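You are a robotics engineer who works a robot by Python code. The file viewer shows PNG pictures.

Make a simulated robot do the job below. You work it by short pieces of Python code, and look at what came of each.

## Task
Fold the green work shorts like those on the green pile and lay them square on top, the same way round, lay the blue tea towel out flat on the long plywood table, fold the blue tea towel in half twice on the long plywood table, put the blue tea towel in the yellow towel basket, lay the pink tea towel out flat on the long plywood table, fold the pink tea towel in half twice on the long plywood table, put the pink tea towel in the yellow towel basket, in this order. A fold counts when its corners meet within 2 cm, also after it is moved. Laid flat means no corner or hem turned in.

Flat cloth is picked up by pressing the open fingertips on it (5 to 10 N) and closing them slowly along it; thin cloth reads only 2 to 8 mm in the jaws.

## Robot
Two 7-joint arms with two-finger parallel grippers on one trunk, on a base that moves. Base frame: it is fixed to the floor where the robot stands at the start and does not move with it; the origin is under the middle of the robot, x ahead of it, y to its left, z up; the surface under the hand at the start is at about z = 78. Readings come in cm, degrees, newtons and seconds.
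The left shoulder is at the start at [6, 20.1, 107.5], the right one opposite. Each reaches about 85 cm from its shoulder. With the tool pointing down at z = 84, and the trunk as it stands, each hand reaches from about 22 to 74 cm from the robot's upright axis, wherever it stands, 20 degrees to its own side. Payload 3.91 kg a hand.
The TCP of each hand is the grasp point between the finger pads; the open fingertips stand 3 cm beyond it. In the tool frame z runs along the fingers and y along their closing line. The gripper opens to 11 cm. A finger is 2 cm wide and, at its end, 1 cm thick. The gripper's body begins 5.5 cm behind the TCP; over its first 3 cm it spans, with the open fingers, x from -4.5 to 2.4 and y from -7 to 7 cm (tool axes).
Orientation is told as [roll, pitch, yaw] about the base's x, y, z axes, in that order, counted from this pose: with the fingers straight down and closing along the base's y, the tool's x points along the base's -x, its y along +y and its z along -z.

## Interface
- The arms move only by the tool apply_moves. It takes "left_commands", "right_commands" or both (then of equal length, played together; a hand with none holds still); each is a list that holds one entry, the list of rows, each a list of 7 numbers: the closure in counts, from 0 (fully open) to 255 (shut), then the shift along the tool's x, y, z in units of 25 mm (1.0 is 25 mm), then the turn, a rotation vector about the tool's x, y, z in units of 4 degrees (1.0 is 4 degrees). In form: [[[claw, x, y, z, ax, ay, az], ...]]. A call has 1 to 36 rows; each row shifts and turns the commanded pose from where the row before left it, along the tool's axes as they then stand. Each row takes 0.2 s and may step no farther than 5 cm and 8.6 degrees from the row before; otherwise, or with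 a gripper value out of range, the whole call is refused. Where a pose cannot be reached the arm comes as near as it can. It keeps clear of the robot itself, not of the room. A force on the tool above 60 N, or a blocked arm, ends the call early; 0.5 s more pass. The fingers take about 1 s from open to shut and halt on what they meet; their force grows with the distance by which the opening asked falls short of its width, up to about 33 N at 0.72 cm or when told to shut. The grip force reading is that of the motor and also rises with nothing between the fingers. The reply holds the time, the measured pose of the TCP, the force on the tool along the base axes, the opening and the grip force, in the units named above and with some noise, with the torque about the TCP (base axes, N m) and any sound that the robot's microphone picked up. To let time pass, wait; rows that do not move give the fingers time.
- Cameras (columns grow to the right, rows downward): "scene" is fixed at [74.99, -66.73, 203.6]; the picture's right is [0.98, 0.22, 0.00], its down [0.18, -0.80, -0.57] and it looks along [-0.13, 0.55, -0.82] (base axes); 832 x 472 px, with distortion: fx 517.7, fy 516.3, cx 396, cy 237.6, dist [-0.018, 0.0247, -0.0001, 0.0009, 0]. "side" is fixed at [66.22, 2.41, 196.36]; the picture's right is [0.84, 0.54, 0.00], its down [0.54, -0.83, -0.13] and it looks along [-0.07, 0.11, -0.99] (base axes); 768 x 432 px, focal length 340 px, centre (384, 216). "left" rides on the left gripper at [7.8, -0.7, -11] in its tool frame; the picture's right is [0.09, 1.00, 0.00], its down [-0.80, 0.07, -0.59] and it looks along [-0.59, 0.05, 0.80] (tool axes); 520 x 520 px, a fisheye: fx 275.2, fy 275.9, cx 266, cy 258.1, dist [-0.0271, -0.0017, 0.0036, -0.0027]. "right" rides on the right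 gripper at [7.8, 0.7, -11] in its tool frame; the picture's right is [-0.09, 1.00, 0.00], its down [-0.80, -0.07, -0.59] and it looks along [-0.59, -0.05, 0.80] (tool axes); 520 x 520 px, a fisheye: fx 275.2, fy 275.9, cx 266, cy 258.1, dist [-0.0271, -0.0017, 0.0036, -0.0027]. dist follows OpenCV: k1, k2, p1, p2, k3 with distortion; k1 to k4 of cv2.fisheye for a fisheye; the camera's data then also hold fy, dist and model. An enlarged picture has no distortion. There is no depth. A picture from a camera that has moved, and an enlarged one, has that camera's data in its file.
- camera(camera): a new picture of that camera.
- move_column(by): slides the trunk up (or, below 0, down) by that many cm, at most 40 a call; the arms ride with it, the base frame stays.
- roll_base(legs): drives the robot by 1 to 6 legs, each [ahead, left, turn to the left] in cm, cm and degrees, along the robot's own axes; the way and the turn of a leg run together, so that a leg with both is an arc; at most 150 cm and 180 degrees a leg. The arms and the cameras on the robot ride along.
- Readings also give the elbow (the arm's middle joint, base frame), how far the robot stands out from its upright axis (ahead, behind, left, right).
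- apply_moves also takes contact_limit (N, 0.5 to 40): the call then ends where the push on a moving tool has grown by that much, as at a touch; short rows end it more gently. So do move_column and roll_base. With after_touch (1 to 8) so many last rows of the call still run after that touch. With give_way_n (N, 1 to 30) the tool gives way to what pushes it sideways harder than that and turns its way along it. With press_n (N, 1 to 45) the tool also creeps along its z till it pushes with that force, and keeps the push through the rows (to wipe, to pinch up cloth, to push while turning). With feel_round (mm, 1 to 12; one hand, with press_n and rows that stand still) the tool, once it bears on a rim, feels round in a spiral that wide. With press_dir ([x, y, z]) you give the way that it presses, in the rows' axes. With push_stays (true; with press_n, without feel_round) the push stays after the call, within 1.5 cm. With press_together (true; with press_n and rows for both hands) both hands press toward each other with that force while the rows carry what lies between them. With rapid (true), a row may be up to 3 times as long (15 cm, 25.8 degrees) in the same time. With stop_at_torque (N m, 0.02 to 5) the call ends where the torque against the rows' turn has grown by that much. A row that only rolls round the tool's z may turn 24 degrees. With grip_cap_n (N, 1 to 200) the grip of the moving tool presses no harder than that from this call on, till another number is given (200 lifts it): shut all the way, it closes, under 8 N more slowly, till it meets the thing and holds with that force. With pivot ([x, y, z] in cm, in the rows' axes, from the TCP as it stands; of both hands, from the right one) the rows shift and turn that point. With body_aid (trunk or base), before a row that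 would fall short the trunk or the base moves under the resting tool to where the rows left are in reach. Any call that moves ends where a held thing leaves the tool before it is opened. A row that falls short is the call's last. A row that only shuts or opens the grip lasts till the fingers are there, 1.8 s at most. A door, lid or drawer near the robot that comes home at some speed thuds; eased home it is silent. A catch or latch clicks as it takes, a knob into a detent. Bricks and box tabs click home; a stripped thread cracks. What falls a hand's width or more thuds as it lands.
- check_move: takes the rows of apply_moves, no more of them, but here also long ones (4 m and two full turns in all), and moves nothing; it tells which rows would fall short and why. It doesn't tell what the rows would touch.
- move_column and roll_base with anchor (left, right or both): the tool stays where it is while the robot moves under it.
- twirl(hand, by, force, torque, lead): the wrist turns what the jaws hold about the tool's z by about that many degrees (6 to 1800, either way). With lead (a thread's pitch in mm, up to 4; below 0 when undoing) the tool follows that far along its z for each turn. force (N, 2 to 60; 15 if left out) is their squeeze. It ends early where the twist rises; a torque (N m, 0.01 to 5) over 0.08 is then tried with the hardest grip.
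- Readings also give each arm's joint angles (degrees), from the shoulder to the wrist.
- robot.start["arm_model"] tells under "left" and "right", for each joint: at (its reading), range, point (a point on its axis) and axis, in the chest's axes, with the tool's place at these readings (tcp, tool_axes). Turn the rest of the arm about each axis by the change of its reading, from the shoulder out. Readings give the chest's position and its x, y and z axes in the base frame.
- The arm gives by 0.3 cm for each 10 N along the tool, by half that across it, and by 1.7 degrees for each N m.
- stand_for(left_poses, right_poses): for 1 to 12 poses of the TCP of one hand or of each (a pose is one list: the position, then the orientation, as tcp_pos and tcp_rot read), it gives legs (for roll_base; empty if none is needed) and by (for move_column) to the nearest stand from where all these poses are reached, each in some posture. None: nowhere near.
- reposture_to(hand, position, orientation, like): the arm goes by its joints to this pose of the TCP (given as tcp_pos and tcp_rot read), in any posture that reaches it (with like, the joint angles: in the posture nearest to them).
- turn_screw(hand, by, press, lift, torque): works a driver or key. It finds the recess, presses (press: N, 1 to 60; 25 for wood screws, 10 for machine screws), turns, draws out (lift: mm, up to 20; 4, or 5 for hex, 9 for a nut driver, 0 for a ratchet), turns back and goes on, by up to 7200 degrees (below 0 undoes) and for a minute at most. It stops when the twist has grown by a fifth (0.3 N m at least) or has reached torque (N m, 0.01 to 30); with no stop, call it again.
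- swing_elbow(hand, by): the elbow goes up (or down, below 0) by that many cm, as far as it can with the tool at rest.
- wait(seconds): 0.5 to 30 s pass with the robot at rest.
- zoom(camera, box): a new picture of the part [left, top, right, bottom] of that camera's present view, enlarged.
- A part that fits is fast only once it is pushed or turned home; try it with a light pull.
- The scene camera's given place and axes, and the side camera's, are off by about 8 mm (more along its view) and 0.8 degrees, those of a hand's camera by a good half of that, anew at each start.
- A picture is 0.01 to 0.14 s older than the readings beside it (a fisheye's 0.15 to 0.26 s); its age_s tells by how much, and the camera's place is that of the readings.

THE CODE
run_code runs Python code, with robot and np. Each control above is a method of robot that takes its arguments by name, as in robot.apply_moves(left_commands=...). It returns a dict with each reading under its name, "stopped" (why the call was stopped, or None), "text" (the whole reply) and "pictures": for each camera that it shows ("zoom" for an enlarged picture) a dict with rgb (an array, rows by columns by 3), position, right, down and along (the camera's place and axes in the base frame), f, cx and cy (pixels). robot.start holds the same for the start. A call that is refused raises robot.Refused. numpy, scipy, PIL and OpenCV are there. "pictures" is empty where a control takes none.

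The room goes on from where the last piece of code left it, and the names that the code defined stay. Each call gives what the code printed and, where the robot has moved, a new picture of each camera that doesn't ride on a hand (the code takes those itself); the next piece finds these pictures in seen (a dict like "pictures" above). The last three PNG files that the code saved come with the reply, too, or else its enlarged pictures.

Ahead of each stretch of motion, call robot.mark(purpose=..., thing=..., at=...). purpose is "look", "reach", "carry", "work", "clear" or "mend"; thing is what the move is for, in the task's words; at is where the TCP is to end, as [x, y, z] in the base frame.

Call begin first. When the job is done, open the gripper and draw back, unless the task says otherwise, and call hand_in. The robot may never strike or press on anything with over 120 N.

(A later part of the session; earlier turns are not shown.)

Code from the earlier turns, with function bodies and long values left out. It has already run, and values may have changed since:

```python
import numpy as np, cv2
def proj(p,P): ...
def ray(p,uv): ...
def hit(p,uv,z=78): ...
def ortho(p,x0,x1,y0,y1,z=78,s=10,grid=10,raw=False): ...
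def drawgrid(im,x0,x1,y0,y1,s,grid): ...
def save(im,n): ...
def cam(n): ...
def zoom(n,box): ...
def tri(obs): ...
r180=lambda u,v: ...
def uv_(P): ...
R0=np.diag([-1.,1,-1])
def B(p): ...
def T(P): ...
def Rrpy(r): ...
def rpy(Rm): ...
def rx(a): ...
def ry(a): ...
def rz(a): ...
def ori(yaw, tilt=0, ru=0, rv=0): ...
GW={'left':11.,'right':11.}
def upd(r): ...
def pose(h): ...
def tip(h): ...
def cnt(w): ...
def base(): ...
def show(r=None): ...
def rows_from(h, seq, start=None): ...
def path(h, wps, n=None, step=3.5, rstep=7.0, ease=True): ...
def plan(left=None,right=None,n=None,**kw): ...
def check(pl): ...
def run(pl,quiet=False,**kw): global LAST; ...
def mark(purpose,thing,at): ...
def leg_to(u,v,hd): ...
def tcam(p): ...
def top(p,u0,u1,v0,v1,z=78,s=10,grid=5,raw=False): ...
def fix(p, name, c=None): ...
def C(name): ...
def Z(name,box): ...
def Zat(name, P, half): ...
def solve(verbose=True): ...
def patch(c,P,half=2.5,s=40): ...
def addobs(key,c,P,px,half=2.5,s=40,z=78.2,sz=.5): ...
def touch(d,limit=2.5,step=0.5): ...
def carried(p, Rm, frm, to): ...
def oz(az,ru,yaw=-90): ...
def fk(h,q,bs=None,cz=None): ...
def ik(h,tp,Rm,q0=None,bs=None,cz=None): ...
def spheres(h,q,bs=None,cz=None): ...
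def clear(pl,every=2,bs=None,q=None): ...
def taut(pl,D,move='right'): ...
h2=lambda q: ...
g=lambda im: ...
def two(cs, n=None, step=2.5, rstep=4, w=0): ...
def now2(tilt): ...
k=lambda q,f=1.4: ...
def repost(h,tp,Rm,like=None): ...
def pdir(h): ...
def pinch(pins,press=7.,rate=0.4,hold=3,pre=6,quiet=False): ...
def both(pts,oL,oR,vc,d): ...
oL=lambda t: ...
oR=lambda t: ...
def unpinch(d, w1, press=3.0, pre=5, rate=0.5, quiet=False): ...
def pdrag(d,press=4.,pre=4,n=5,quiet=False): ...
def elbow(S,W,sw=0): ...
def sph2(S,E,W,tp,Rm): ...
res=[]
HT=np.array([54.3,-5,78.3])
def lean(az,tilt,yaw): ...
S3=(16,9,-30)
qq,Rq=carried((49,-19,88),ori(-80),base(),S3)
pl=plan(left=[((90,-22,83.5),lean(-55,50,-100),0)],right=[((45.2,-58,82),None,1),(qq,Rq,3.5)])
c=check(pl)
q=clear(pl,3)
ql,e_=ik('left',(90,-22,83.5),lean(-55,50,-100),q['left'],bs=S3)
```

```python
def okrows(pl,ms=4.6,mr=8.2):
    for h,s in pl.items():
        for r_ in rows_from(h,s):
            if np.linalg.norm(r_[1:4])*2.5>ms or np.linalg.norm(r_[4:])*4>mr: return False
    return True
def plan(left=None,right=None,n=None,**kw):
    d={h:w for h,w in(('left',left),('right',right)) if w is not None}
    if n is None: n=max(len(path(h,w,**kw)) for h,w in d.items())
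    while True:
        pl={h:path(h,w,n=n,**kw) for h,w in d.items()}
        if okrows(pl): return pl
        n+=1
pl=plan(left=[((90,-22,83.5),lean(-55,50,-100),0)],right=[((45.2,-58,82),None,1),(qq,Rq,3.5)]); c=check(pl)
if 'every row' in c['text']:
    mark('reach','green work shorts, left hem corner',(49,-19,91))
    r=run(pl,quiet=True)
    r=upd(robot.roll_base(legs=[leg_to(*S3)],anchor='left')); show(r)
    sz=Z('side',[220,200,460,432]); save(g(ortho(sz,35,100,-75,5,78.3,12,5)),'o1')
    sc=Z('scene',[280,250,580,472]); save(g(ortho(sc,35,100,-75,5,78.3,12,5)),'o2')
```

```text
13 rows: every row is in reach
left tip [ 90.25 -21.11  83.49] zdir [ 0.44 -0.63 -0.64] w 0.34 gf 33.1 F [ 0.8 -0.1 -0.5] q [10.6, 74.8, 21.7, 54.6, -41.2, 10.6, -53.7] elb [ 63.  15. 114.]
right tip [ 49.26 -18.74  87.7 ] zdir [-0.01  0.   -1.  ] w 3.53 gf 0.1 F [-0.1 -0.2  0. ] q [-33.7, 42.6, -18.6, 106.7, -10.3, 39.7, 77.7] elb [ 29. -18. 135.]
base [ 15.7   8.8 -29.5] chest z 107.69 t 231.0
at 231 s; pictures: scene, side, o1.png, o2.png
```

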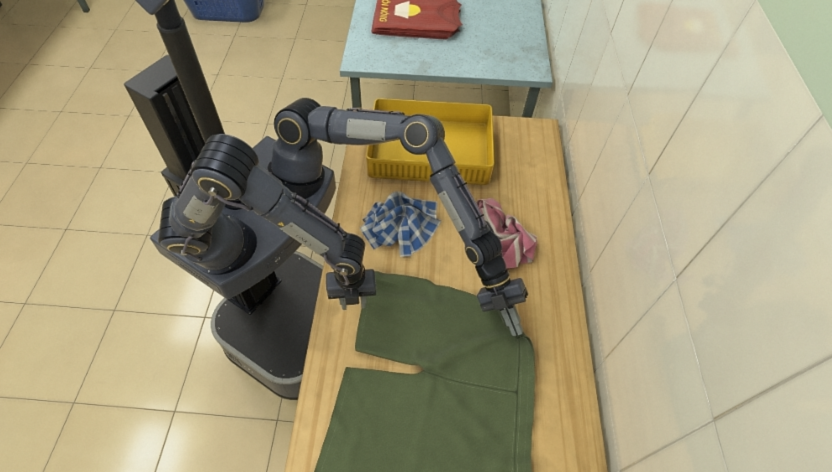

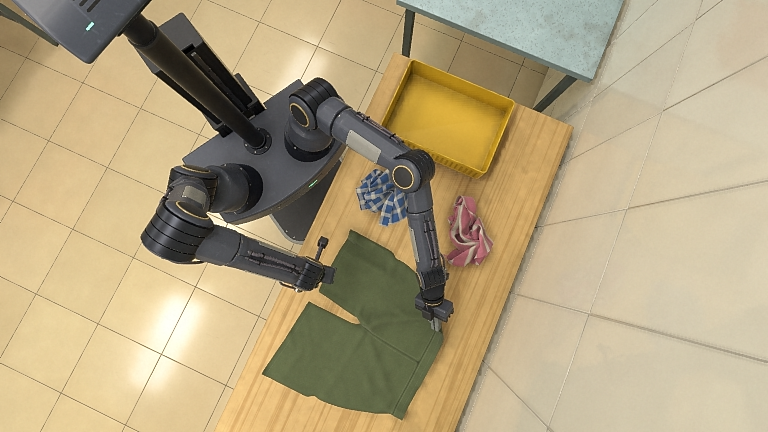

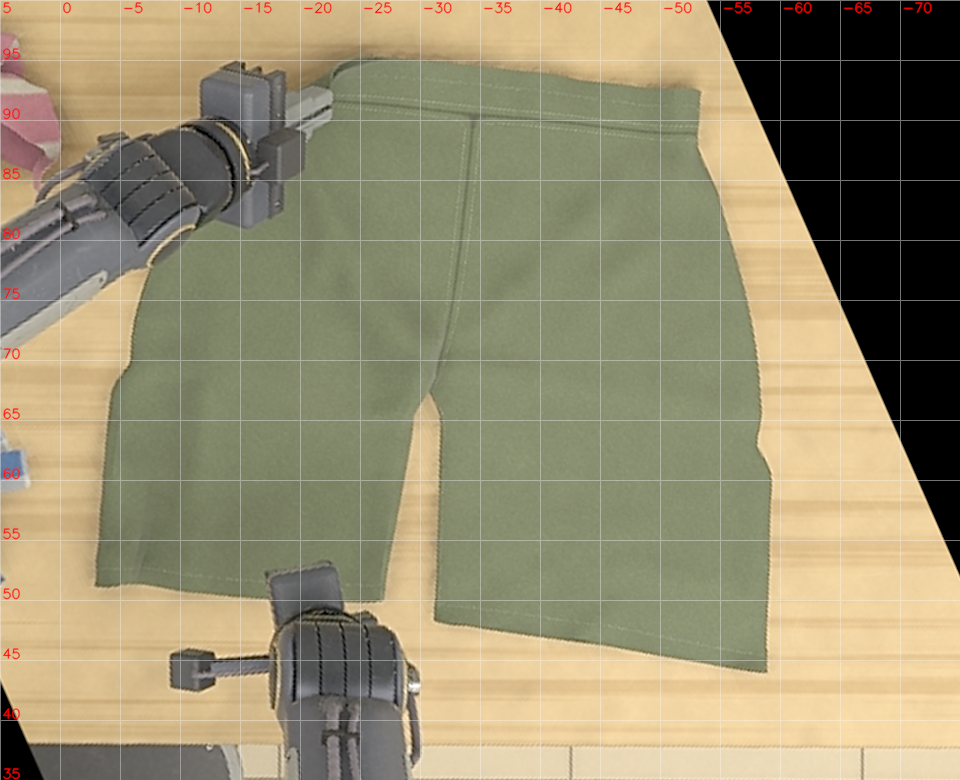

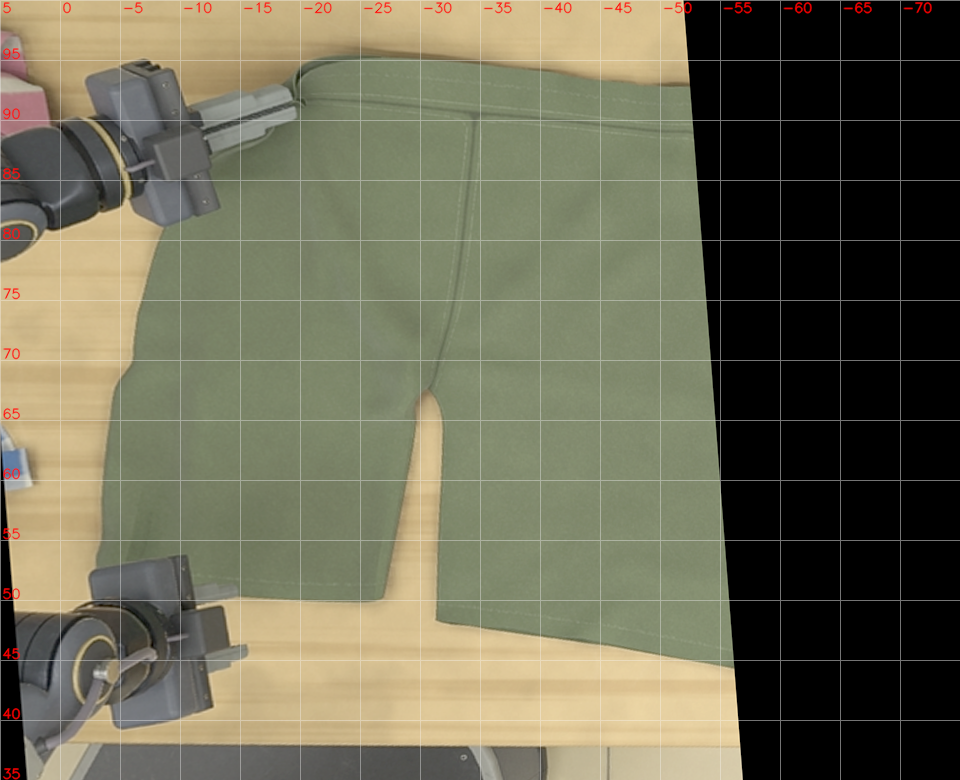

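```python
pl=plan(right=[((53,-7,85),ori(-90,ru=-5),3.2),((53.9,-4.5,82.5),ori(-93,ru=-10),3.2)],step=2.5); c=check(pl); q=clear(pl,3)
if 'every row' in c['text']:
    r=run(pl)
    a=Zat('right',(53,-5,78.5),100); save(g(a['rgb']),'z1'); save(g(ortho(a,47,62,-12,1,78.4,50,1)),'o1')
    save(g(Zat('side',(54,-27,78.4),35)['rgb']),'z2')
```

```text
9 rows: every row is in reach
row, arm-arm gap, ik err [(0, 18.6, 0.0), (3, 13.9, 0.0), (6, 8.9, 0.0), (8, 7.1, 0.0)]
{'left': array([ 11.,  75.,  22.,  55., -41.,  11., -54.]), 'right': array([-58.,  65., -23.,  94.,  -4.,  41., 111.])}
left tip [ 90.26 -21.08  83.48] zdir [ 0.44 -0.63 -0.64] w 0.34 gf 32.8 F [ 1.2 -0.1 -0.9] q [10.6, 74.8, 21.8, 54.5, -41.2, 10.7, -53.7] elb [ 63.  15. 114.]
right tip [53.9  -4.47 82.5 ] zdir [ 0.   -0.18 -0.98] w 3.25 gf 0.1 F [-0.1  0.1  0.3] q [-58.9, 64.5, -23.6, 94.9, -4.0, 40.0, 111.1] elb [ 34.  -2. 130.]
base [ 15.7   8.8 -29.5] chest z 107.69 t 233.3
at 233 s; pictures: scene, side, z1.png, o1.png, z2.png
```

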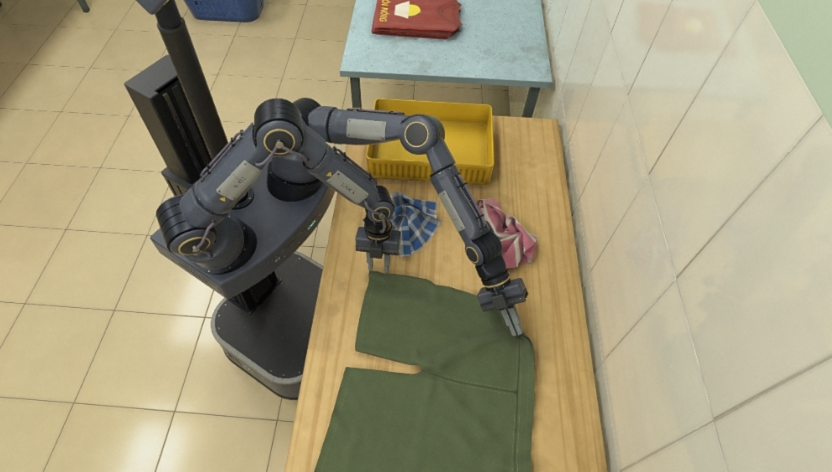

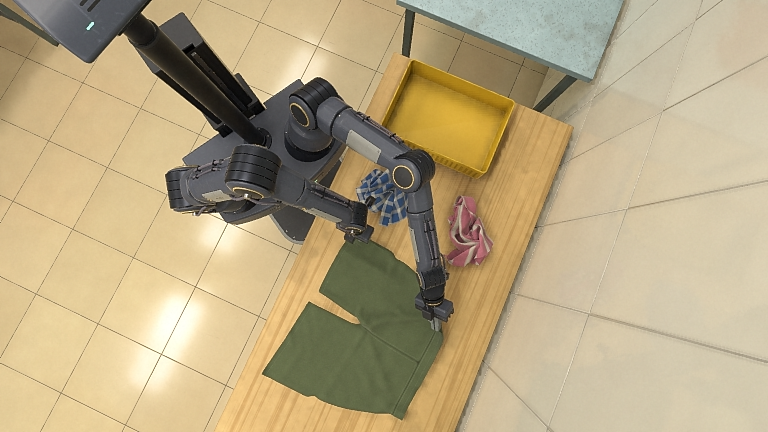

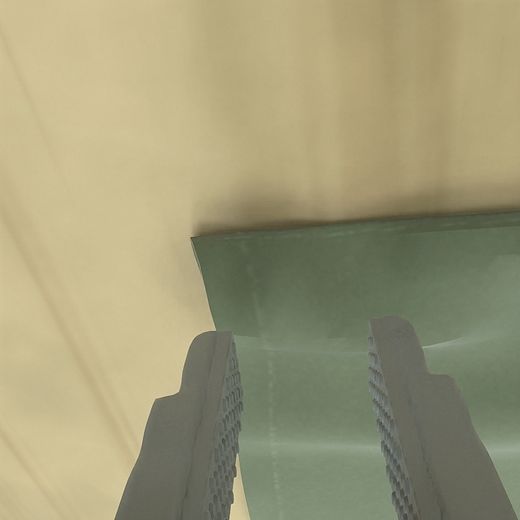

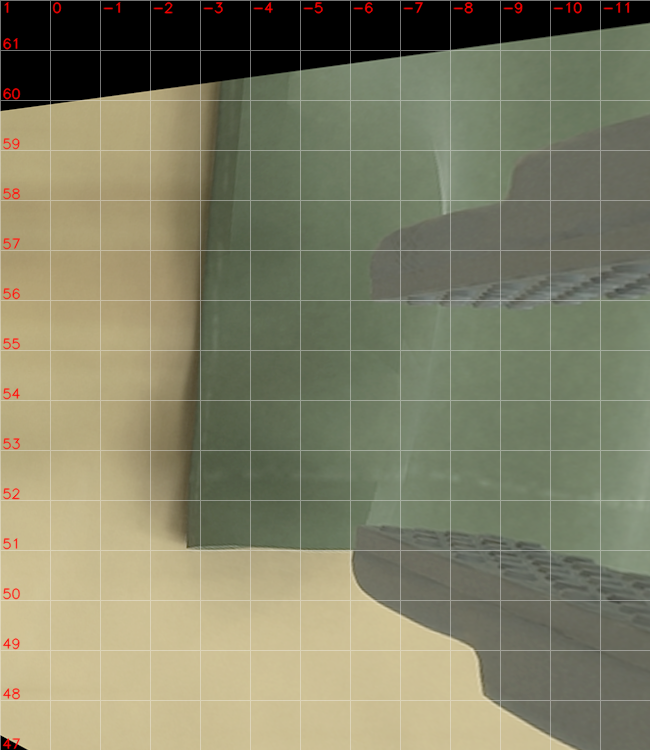

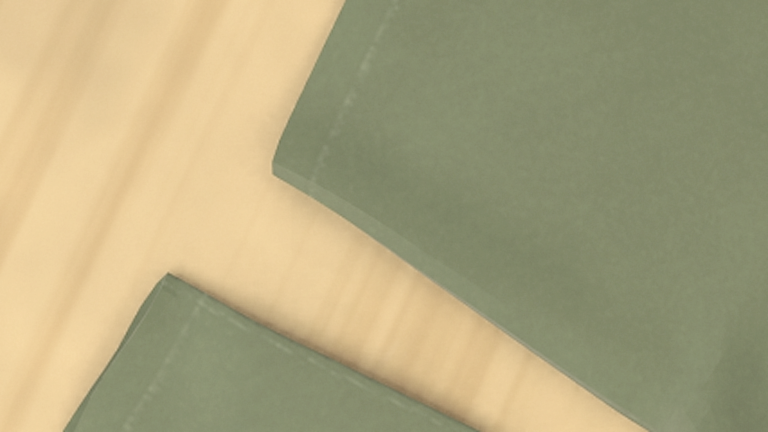

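```python
r=run(plan(right=[((53.8,-3.9,79.0),None,None)],step=1.2,ease=False),quiet=True)
r=pinch({'right':(1,-.05,0)},press=7)
save(g(Z('right',[190,150,350,310])['rgb']),'z1')
```

```text
left tip [ 90.24 -21.07  83.5 ] zdir [ 0.44 -0.63 -0.64] w 0.34 gf 32.5 F [ 1.1  0.  -1. ] q [10.6, 74.9, 21.8, 54.4, -41.2, 10.7, -53.8] elb [ 63.  15. 114.]
right tip [55.19 -3.91 78.37] zdir [-0.   -0.17 -0.98] w 0.43 gf 20.3 F [-2.1 -0.8  8.2] q [-56.9, 71.5, -22.8, 90.3, -2.9, 37.7, 111.3] elb [ 37.  -1. 127.]
base [ 15.7   8.8 -29.5] chest z 107.69 t 238.1
at 238 s; pictures: scene, side, z1.png
```

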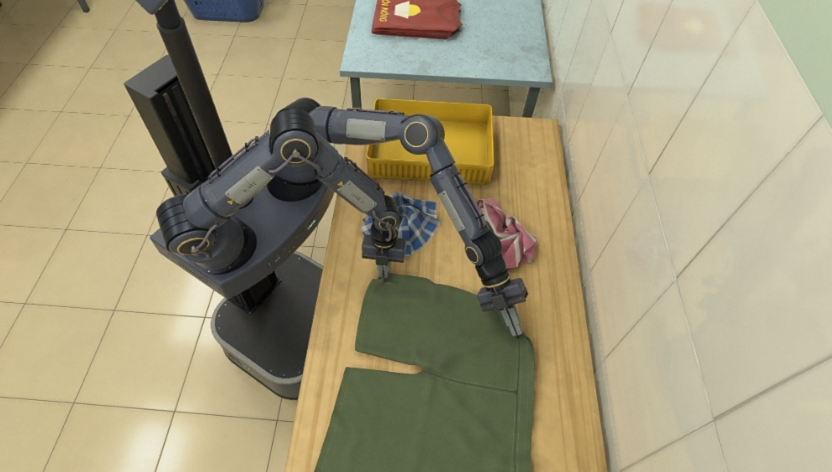

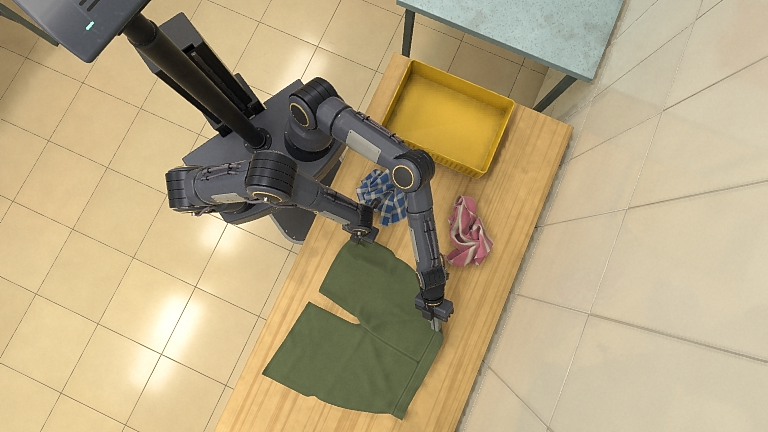

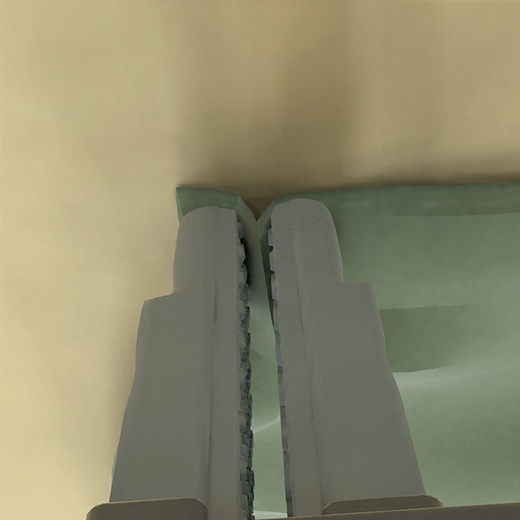

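```python
pl=plan(right=[((54.6,-4.3,83),None,0),((52.5,-7,89),ori(-95,ru=15),0)],step=2.0); c=check(pl); q=clear(pl,3)
if 'every row' in c['text']:
    mark('work','green work shorts, first fold',(52,-36,92))
    r=run(pl,quiet=True); b=base()
    r=upd(robot.roll_base(legs=[leg_to(16,-20,b[2])],anchor='left')); show(r)
    sc=Z('scene',[280,250,580,472]); save(g(sc['rgb']),'z1')
    sz=Z('side',[220,200,460,432]); save(g(ortho(sz,35,100,-75,5,78.3,12,5)),'o1')
```

```text
8 rows: every row is in reach
row, arm-arm gap, ik err [(0, 6.5, 0.0), (3, 7.2, 0.0), (6, 10.3, 0.0), (7, 10.9, 0.0)]
{'left': array([ 11.,  75.,  22.,  54., -41.,  11., -54.]), 'right': array([-35.,  47., -10., 100.,   7.,  43.,  89.])}
left tip [ 90.49 -20.85  83.42] zdir [ 0.44 -0.63 -0.64] w 0.34 gf 32.7 F [ 0.2 -0.3 -0.2] q [59.4, 64.4, 51.8, 81.9, -46.2, 16.4, -81.8] elb [ 60.  13. 112.]
right tip [ 53.17 -35.63  88.81] zdir [-0.    0.26 -0.97] w 0.37 gf 32.7 F [ 0.3  0.1 -1.5] q [-34.7, 46.5, -9.9, 101.1, 6.9, 42.6, 88.4] elb [ 32. -46. 134.]
base [ 16.6 -19.4 -29.4] chest z 107.69 t 246.6
at 247 s; pictures: scene, side, z1.png, o1.png
```

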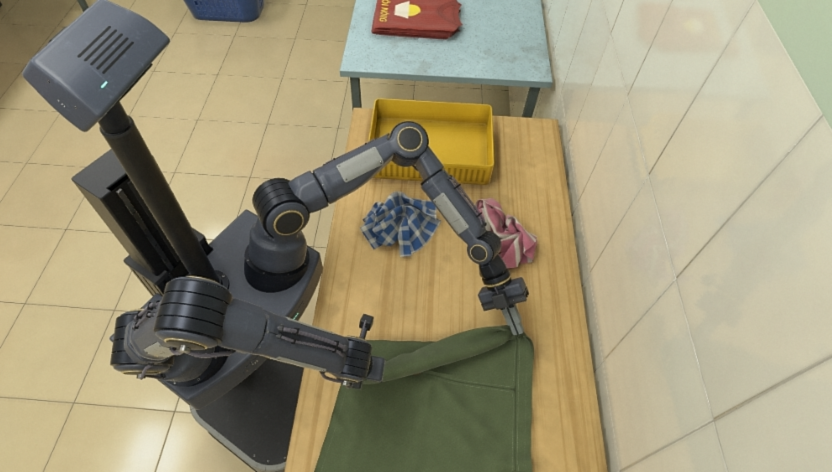

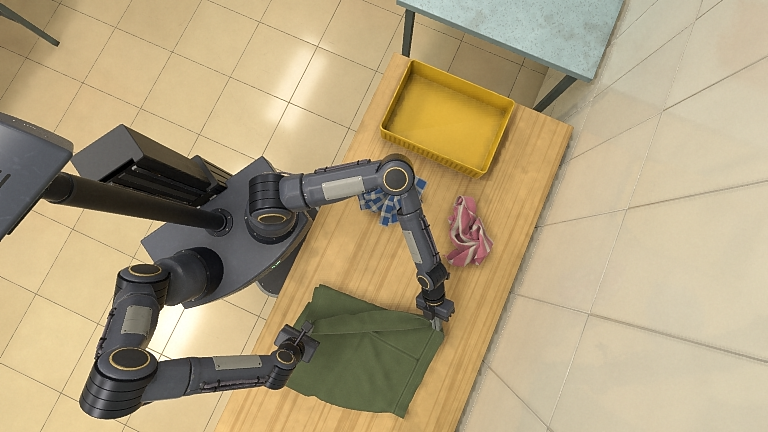

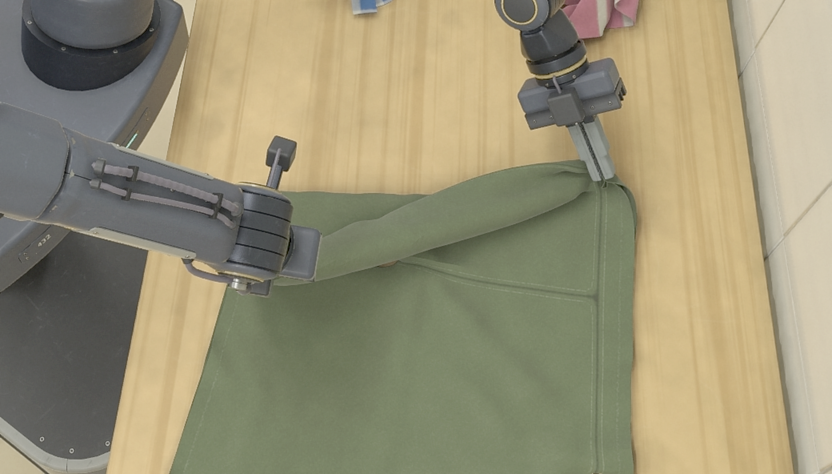

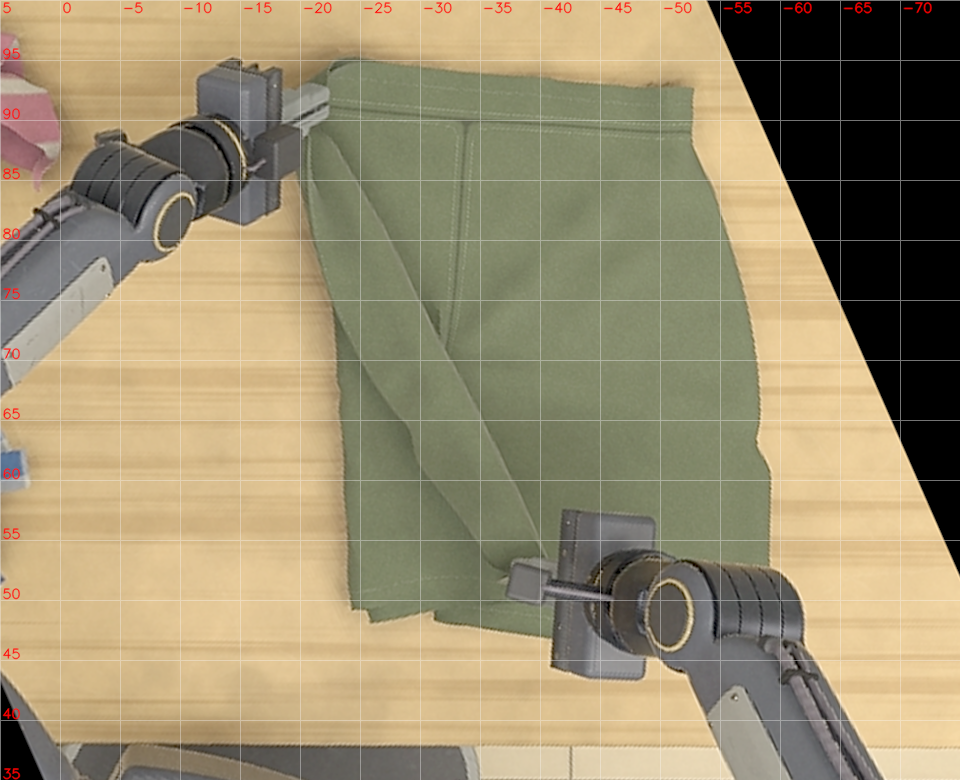

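```python
pl=plan(left=[((92,-26,88),lean(-50,47,-70),0),((93.6,-33,91.8),lean(-42,42,-30),0)],right=[((51.5,-33,98),oz(-5,35,-92),0),((50.4,-29.3,105),oz(-5,55,-92),0)],step=2.0); c=check(pl); q=clear(pl,3)
print([round(float(np.linalg.norm(a[0]-b[0])),1) for a,b in zip(pl['left'],pl['right'])])
if 'every row' in c['text']:
    mark('work','green work shorts, first fold',(92,-32,94))
    r=run(pl)
    sc=Z('scene',[280,250,580,472]); save(g(sc['rgb']),'z1')
    sz=Z('side',[220,200,460,432]); save(g(ortho(sz,35,100,-75,5,78.3,12,5)),'o1')
    save(g(Z('left',[130,110,400,340])['rgb']),'z2')
```

```text
12 rows: every row is in reach
row, arm-arm gap, ik err [(0, 26.3, 0.0), (3, 26.3, 0.0), (6, 25.5, 0.0), (9, 22.7, 0.0), (11, 20.4, 0.0)]
{'left': array([ 12.,  52.,   7.,  69., -17.,  18.,  -4.]), 'right': array([-14.,  31.,   8., 105.,  38.,  59.,  69.])}
[40.6, 40.7, 41.0, 41.2, 41.6, 42.0, 42.5, 43.0, 43.7, 44.4, 45.0, 45.3]
left tip [ 93.54 -33.1   91.85] zdir [ 0.5  -0.45 -0.74] w 0.34 gf 32.9 F [-1.2  0.4 -0.4] q [12.1, 51.1, 5.8, 70.8, -16.0, 16.8, -4.7] elb [ 60.  -7. 126.]
right tip [ 50.44 -29.37 105.  ] zdir [ 0.07  0.82 -0.57] w 0.37 gf 33.4 F [-0.1 -0.8 -4.6] q [-13.6, 30.9, 9.5, 105.9, 38.1, 58.6, 68.8] elb [ 23. -54. 136.]
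base [ 16.6 -19.4 -29.4] chest z 107.69 t 250.1
at 252 s; pictures: scene, side, z1.png, o1.png, z2.png
```

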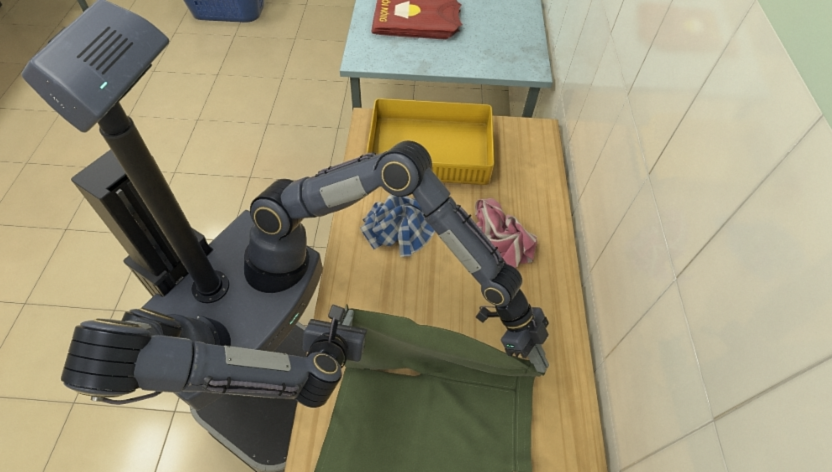

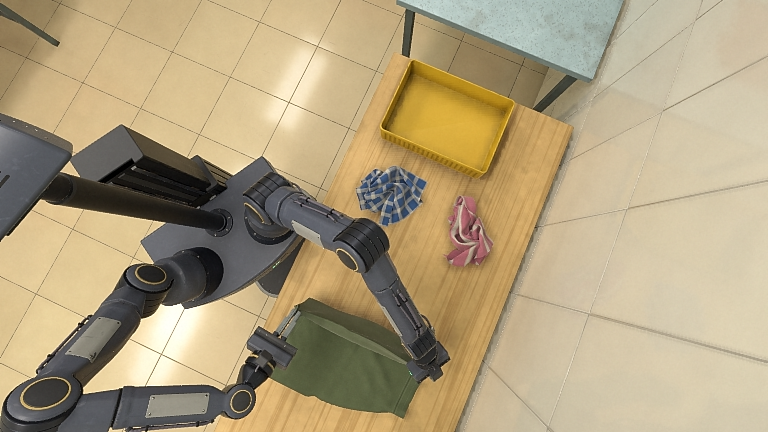

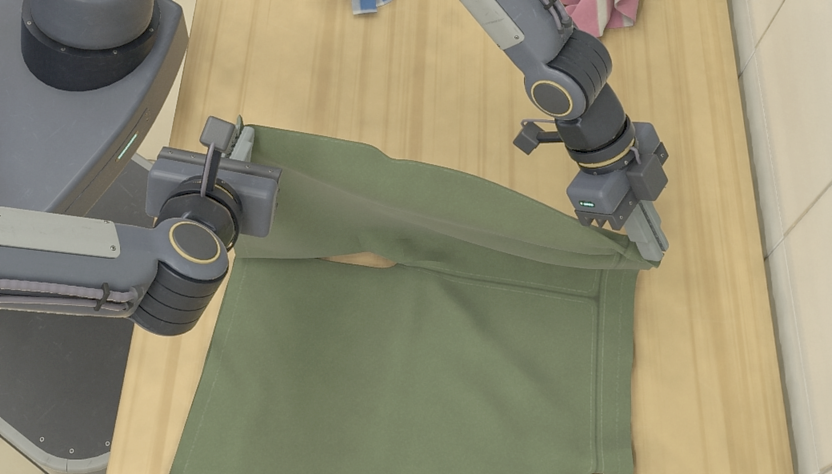

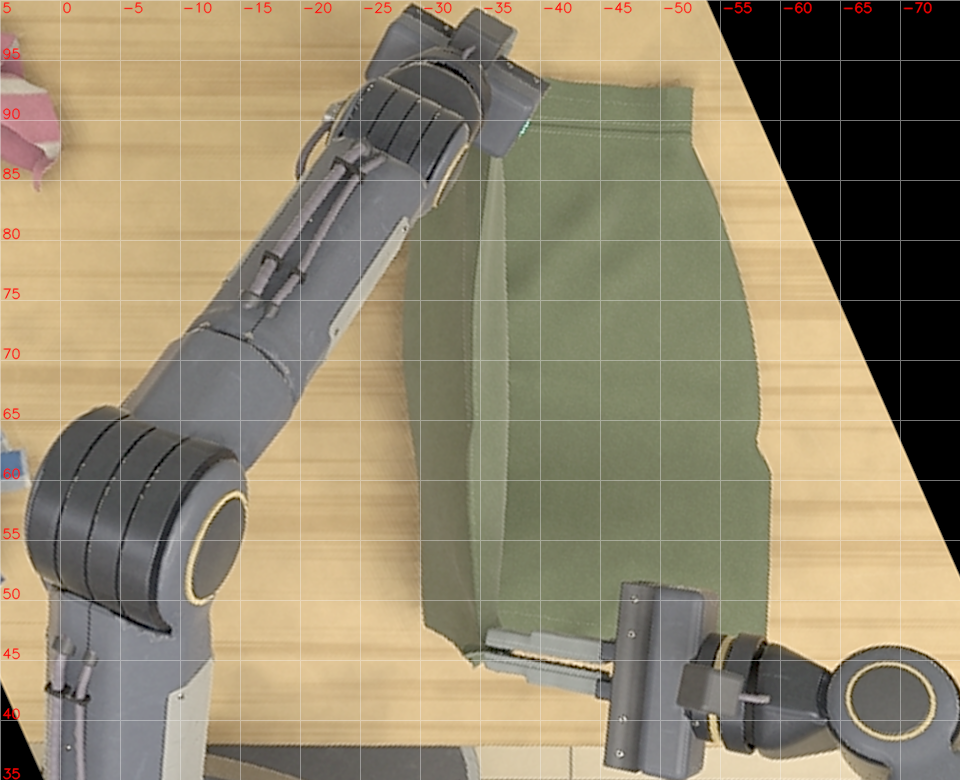

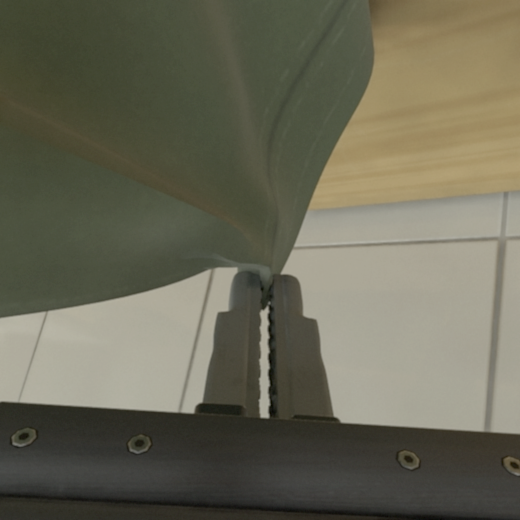

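```python
GA=np.array([.991,-.136,0]); GB=np.array([.136,.991,0]); GO=np.array([66.8,-30.1,78.4])
pl=plan(left=[((93.4,-38.5,89),lean(-40,42,-20),0),((93.0,-44,84),lean(-38,42,-12),0),((92.85,-47.6,81),lean(-38,42,-8),0)],
        right=[((49.6,-38.5,97),oz(-8,58,-90),0),((48.6,-48,87.3),oz(-8,56,-90),0),((48,-54.2,81.3),oz(-8,55,-90),0)],step=2.0)
taut(pl,45.5)
print([(round(a[0][2]-78.4-(a[0]-GO)@GB,1),round(b[0][2]-78.4-(b[0]-GO)@GB,1)) for a,b in zip(pl['left'],pl['right'])]); c=check(pl); q=clear(pl,4)
if 'every row' in c['text']:
    mark('work','green work shorts, first fold',(91,-47,83))
    r=run(pl)
    sc=Z('scene',[280,300,580,472]); save(g(sc['rgb']),'z1')
    sz=Z('side',[220,200,460,432]); save(g(ortho(sz,38,100,-65,-20,78.6,15,5)),'o1')
    save(g(np.hstack([Z('left',[100,60,430,350])['rgb'],Z('right',[100,60,430,350])['rgb']])),'z2')
```

```text
[(np.float64(13.0), np.float64(28.2)), (np.float64(13.4), np.float64(28.5)), (np.float64(13.9), np.float64(28.7)), (np.float64(14.3), np.float64(28.9)), (np.float64(14.7), np.float64(29.1)), (np.float64(15.0), np.float64(29.2)), (np.float64(15.3), np.float64(29.4)), (np.float64(15.5), np.float64(29.4)), (np.float64(15.6), np.float64(29.5)), (np.float64(15.7), np.float64(29.4)), (np.float64(15.7), np.float64(29.4)), (np.float64(15.7), np.float64(29.3)), (np.float64(15.7), np.float64(29.3)), (np.float64(15.8), np.float64(29.2)), (np.float64(15.9), np.float64(29.2)), (np.float64(16.0), np.float64(29.2)), (np.float64(16.1), np.float64(29.3)), (np.float64(16.2), np.float64(29.3)), (np.float64(16.3), np.float64(29.3)), (np.float64(16.4), np.float64(29.4))]
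20 rows: every row is in reach
row, arm-arm gap, ik err [(0, 20.8, 0.0), (4, 24.7, 0.0), (8, 27.3, 0.0), (12, 27.8, 0.0), (16, 28.4, 0.0), (19, 28.8, 0.0)]
{'left': array([ -7.,  79., -14.,  46.,  -5.,  15.,  27.]), 'right': array([18., 60., -3., 82., 27., 70., 36.])}
left tip [ 92.8  -47.66  81.01] zdir [ 0.53 -0.41 -0.74] w 0.34 gf 32.8 F [-1.   0.7 -0.8] q [-6.7, 77.4, -14.0, 48.1, -5.1, 14.3, 26.8] elb [ 60. -22. 116.]
right tip [ 47.64 -54.27  81.36] zdir [ 0.12  0.81 -0.57] w 0.37 gf 33.6 F [ 0.4  0.2 -3.5] q [18.0, 59.3, -2.9, 83.9, 27.3, 69.4, 34.8] elb [ 29. -66. 121.]
base [ 16.6 -19.4 -29.4] chest z 107.69 t 256.5
at 257 s; pictures: scene, side, z1.png, o1.png, z2.png
```

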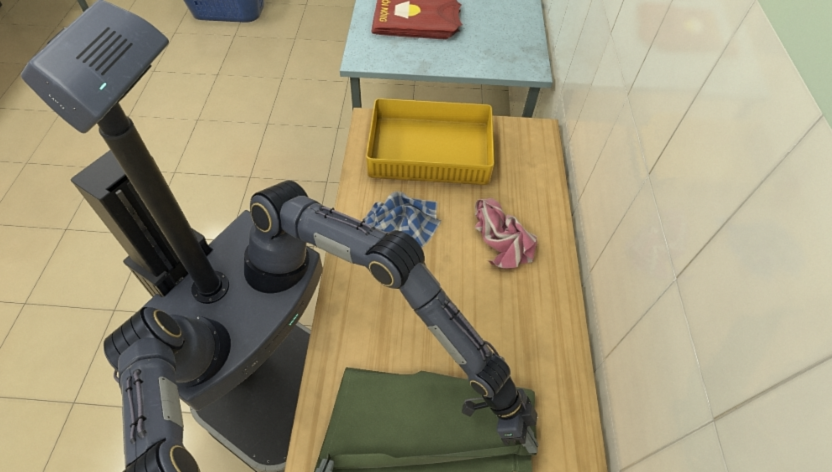

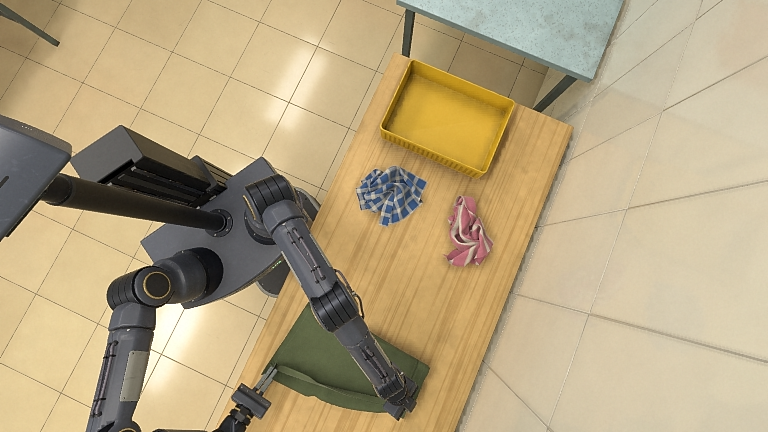

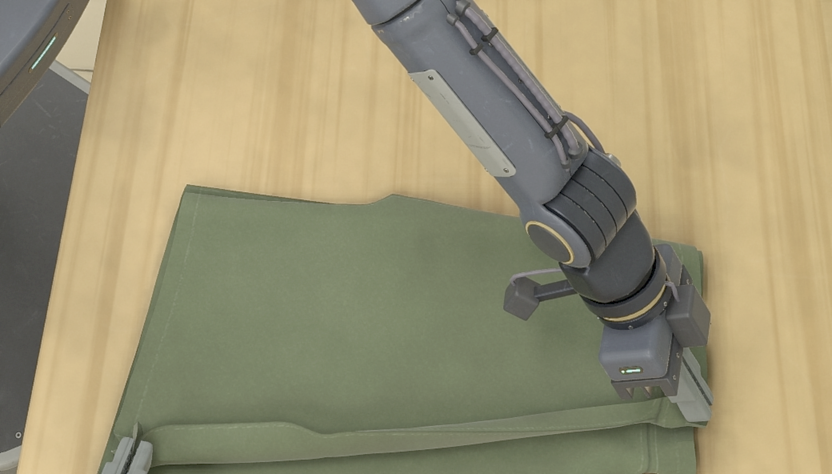

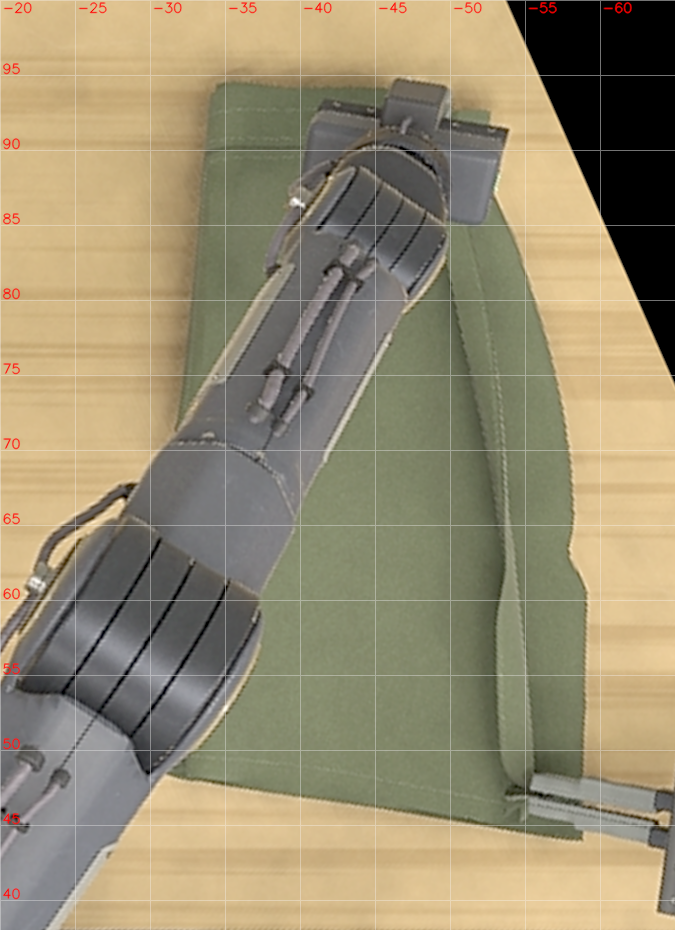

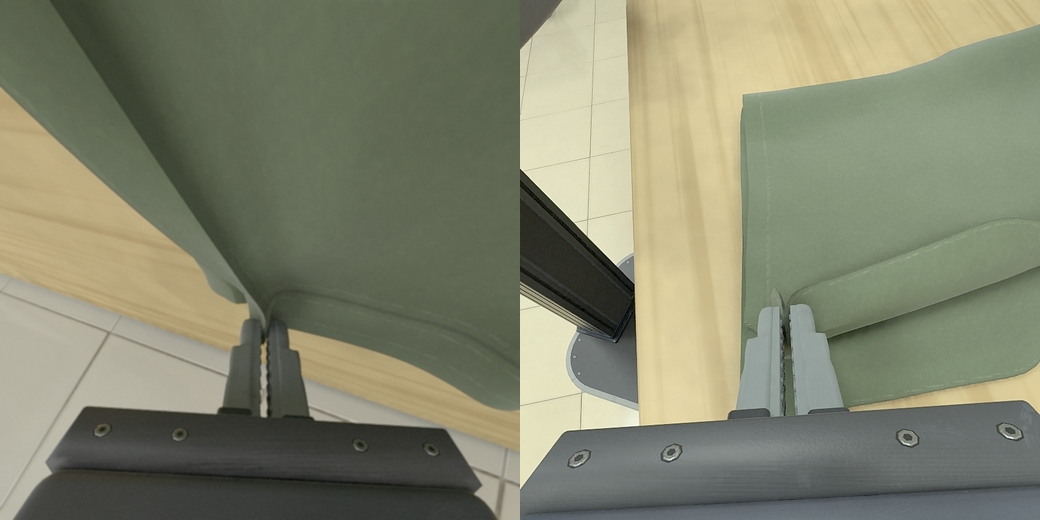

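```python
RL=lean(-36,40,-8); RR=oz(-8,60,-90); pL=np.array([93.1,-48.2,80.0]); pR=np.array([47.2,-54.9,80.3])
pl=plan(left=[(pL,RL,0)],right=[(pR,RR,0)],n=5); r=run(pl)
save(g(Z('scene',[280,380,580,472])['rgb']),'z1')
yL=-RL[:,1]; yL[2]*=0.0; yR=RR[:,1]*-np.sign(RR[0,1]); pl={'left':[],'right':[]}
for i,w in enumerate((1.2,2.0,2.6,3.2,3.2)):
    f=(0,.3,.6,.9,1.0)[i]; pl['left'].append((pL+1.3*f*yL+[0,0,.4*f],RL,w)); pl['right'].append((pR+f*yR,RR,min(w,2.4)))
for d in(.6,1.6,3,4.5,6):
    pl['left'].append((pL+1.3*yL+[0,0,.4]+d*np.array([-.2,-.25,.9]),RL,3.2)); pl['right'].append((pR+yR-d*RR[:,2],RR,2.4))
c=check(pl)
if 'every row' in c['text']:
    mark('clear','green work shorts',(90,-50,88)); r=run(pl)
    sz=Z('side',[220,200,460,432]); save(g(ortho(sz,38,100,-65,-20,78.6,15,5)),'o1')
    a=Zat('scene',(91,-48,79),30); b=Zat('right',(46,-56,79),45); cc=Zat('left',(91,-50,79),60); save(g(np.hstack([cc['rgb'],b['rgb']])),'z2')
```

```text
left tip [ 93.02 -48.26  79.97] zdir [ 0.52 -0.38 -0.76] w 0.34 gf 33.0 F [-3.1  0.6  0.4] q [-7.7, 80.7, -16.3, 42.9, -5.0, 18.3, 28.8] elb [ 59. -23. 114.]
right tip [ 47.36 -54.95  80.36] zdir [ 0.13  0.85 -0.5 ] w 0.37 gf 33.4 F [ 1.6  0.5 -3.1] q [21.2, 63.0, -2.0, 79.7, 27.9, 73.7, 32.8] elb [ 29. -67. 118.]
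base [ 16.6 -19.4 -29.4] chest z 107.69 t 257.9
10 rows: every row is in reach
left tip [ 91.77 -50.8   85.79] zdir [ 0.52 -0.37 -0.77] w 3.19 gf 0.0 F [ 0.8  0.3 -0.6] q [-13.3, 76.5, -19.3, 42.9, -4.9, 24.6, 33.0] elb [ 57. -25. 118.]
right tip [ 45.4  -59.81  83.29] zdir [ 0.12  0.86 -0.5 ] w 2.39 gf 0.1 F [-1.5 -0.8 -3.7] q [23.8, 60.0, -3.7, 74.8, 25.5, 82.7, 33.9] elb [ 27. -68. 120.]
base [ 16.6 -19.4 -29.4] chest z 107.69 t 261.2
at 261 s; pictures: scene, side, z1.png, o1.png, z2.png
```

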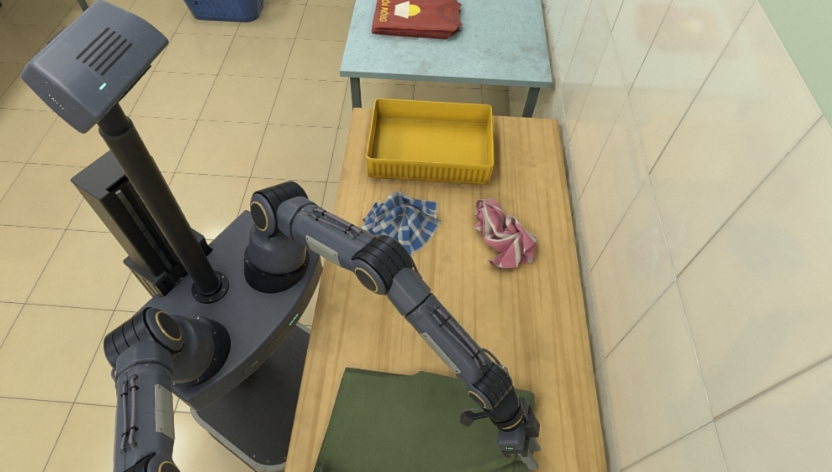

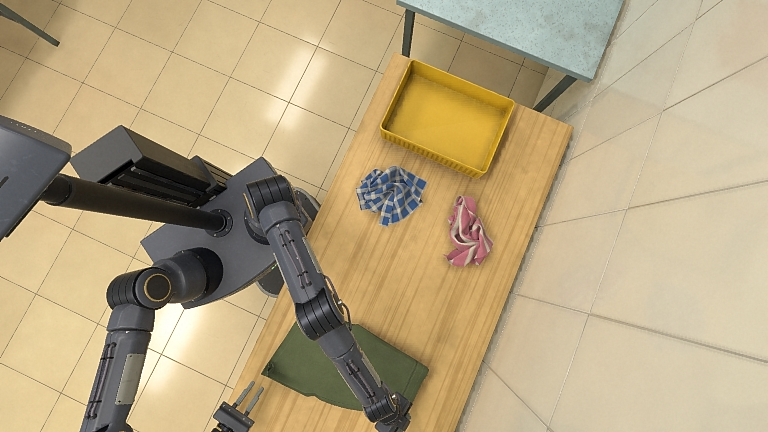

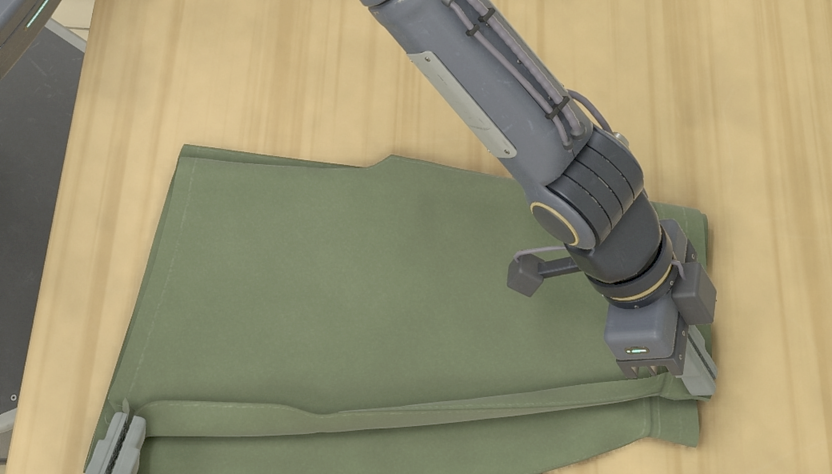

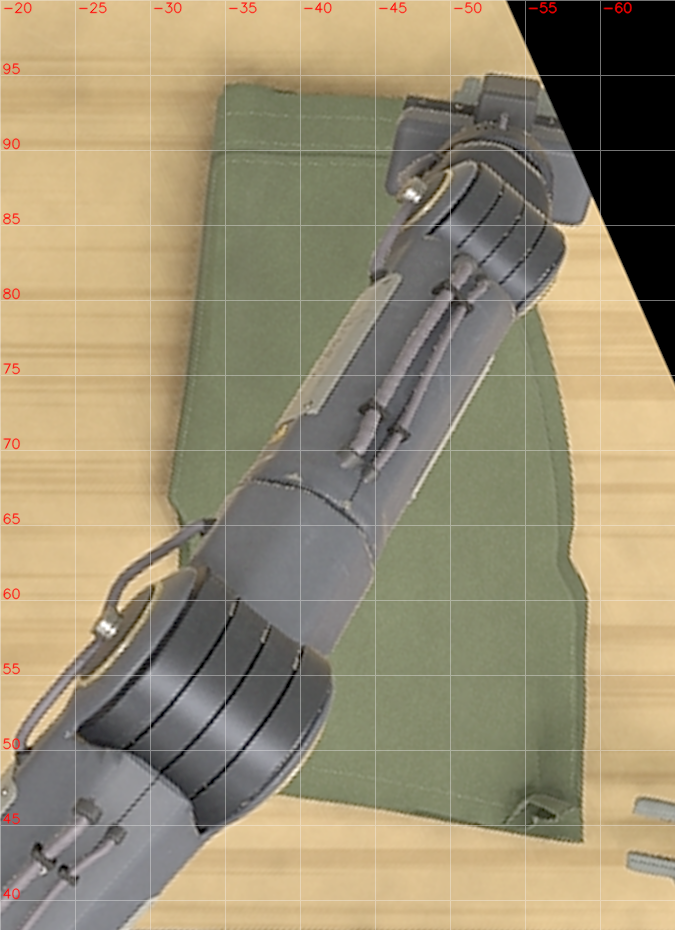

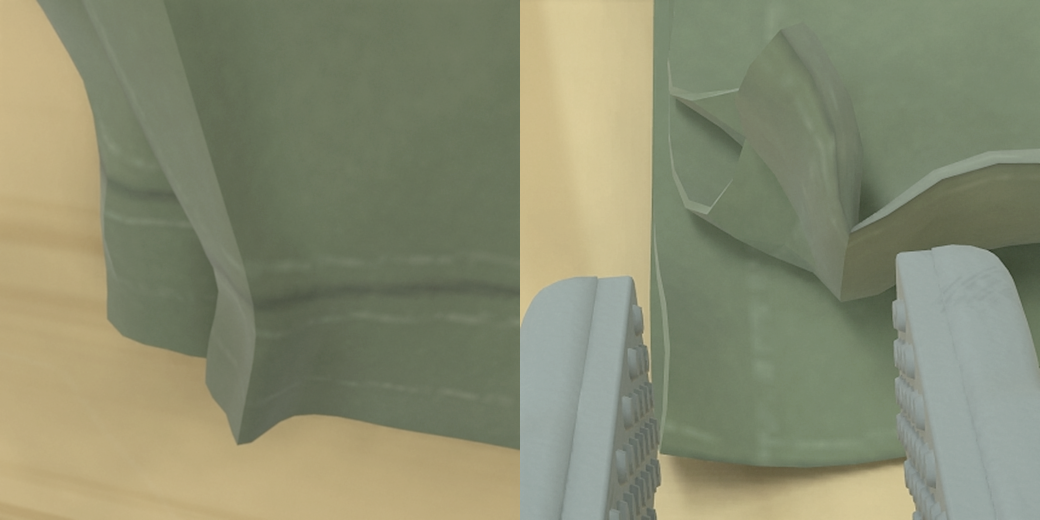

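```python
save(g(a['rgb']),'z1')
for nm,q_ in dict(apex=(243,443),foot=(207,383),bottom=(108,320),inner=(310,413),far=(519,447),footnear=(215,265),apexnear=(252,300)).items():
    print(nm,[np.round(hit(cc,q_,z),1) for z in(78.5,79.5,80.5)])
```

```text
apex [array([ 96.1, -49.9,  78.5]), array([ 94.7, -49.6,  79.5]), array([ 93.3, -49.3,  80.5])]
foot [array([ 94.1, -50.8,  78.5]), array([ 92.8, -50.4,  79.5]), array([ 91.6, -50.1,  80.5])]
bottom [array([ 92.6, -53.1,  78.5]), array([ 91.5, -52.5,  79.5]), array([ 90.3, -52. ,  80.5])]
inner [array([ 94.5, -48.3,  78.5]), array([ 93.2, -48.1,  79.5]), array([ 91.9, -48. ,  80.5])]
far [array([ 94.3, -43.8,  78.5]), array([ 93. , -44. ,  79.5]), array([ 91.7, -44.1,  80.5])]
footnear [array([ 90.6, -50.5,  78.5]), array([ 89.6, -50.2,  79.5]), array([ 88.6, -49.9,  80.5])]
apexnear [array([ 91.3, -49.8,  78.5]), array([ 90.3, -49.5,  79.5]), array([ 89.2, -49.2,  80.5])]
at 261 s; pictures: z1.png
```

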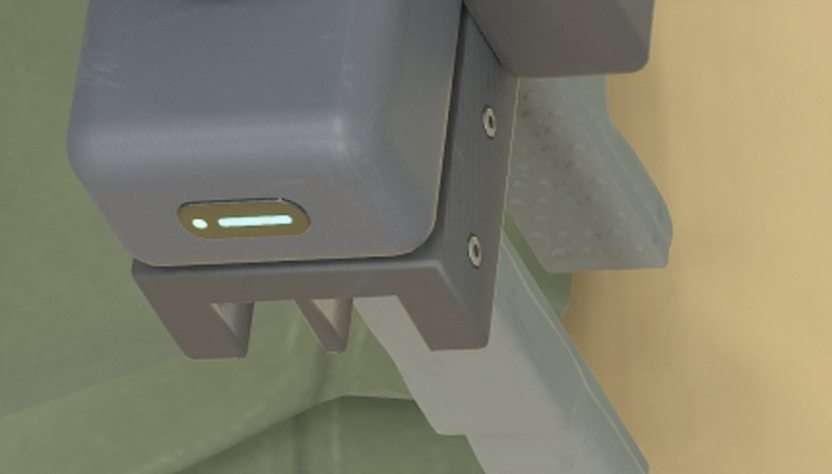

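```python
mark('mend','green work shorts, top corners',(91,-50,82))
pl=plan(left=[((92.4,-51.0,84),lean(-40,40,-40),0.3),((92.4,-51.1,82.3),None,0.3)],right=[((46.5,-56,83.8),oz(-8,55,-90),0.8),((47.2,-51.3,82.3),oz(-8,50,-90),0.8)],step=1.8); c=check(pl); r=run(pl,quiet=True)
pl=plan(left=[((92.4,-51.1,81),None,None),((92.4,-51.3,79.9),None,None),((92.4,-51.6,79.5),None,None)],right=[((47.1,-51.6,79.8),None,None),((46.1,-56.3,79.6),None,None),((44.8,-61,79.6),None,None),((45.5,-62.5,82.5),None,0.3)],step=1.0); c=check(pl); r=run(pl)
b=Zat('right',(46,-56,79),50); cc=Zat('left',(91,-51,79),45); save(g(np.hstack([cc['rgb'],b['rgb']])),'z2'); save(g(ortho(b,41,53,-62,-50,78.5,45,1)),'o2')
save(g(Zat('scene',(91,-48,79),30)['rgb']),'z1')
```

```text
8 rows: every row is in reach
18 rows: every row is in reach
left tip [ 92.4  -51.64  79.51] zdir [ 0.49 -0.41 -0.77] w 0.19 gf 0.1 F [ 0.7 -0.  -0.2] q [-6.2, 85.0, -8.7, 34.2, -13.5, 23.3, 1.2] elb [ 59. -24. 112.]
right tip [ 45.54 -62.49  82.49] zdir [ 0.11  0.76 -0.65] w 0.31 gf 0.0 F [-1.3 -0.4 -3.2] q [21.1, 57.2, -6.7, 75.1, 22.4, 77.1, 34.7] elb [ 27. -67. 121.]
base [ 16.6 -19.4 -29.4] chest z 107.69 t 268.1
at 268 s; pictures: scene, side, z2.png, o2.png, z1.png
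```

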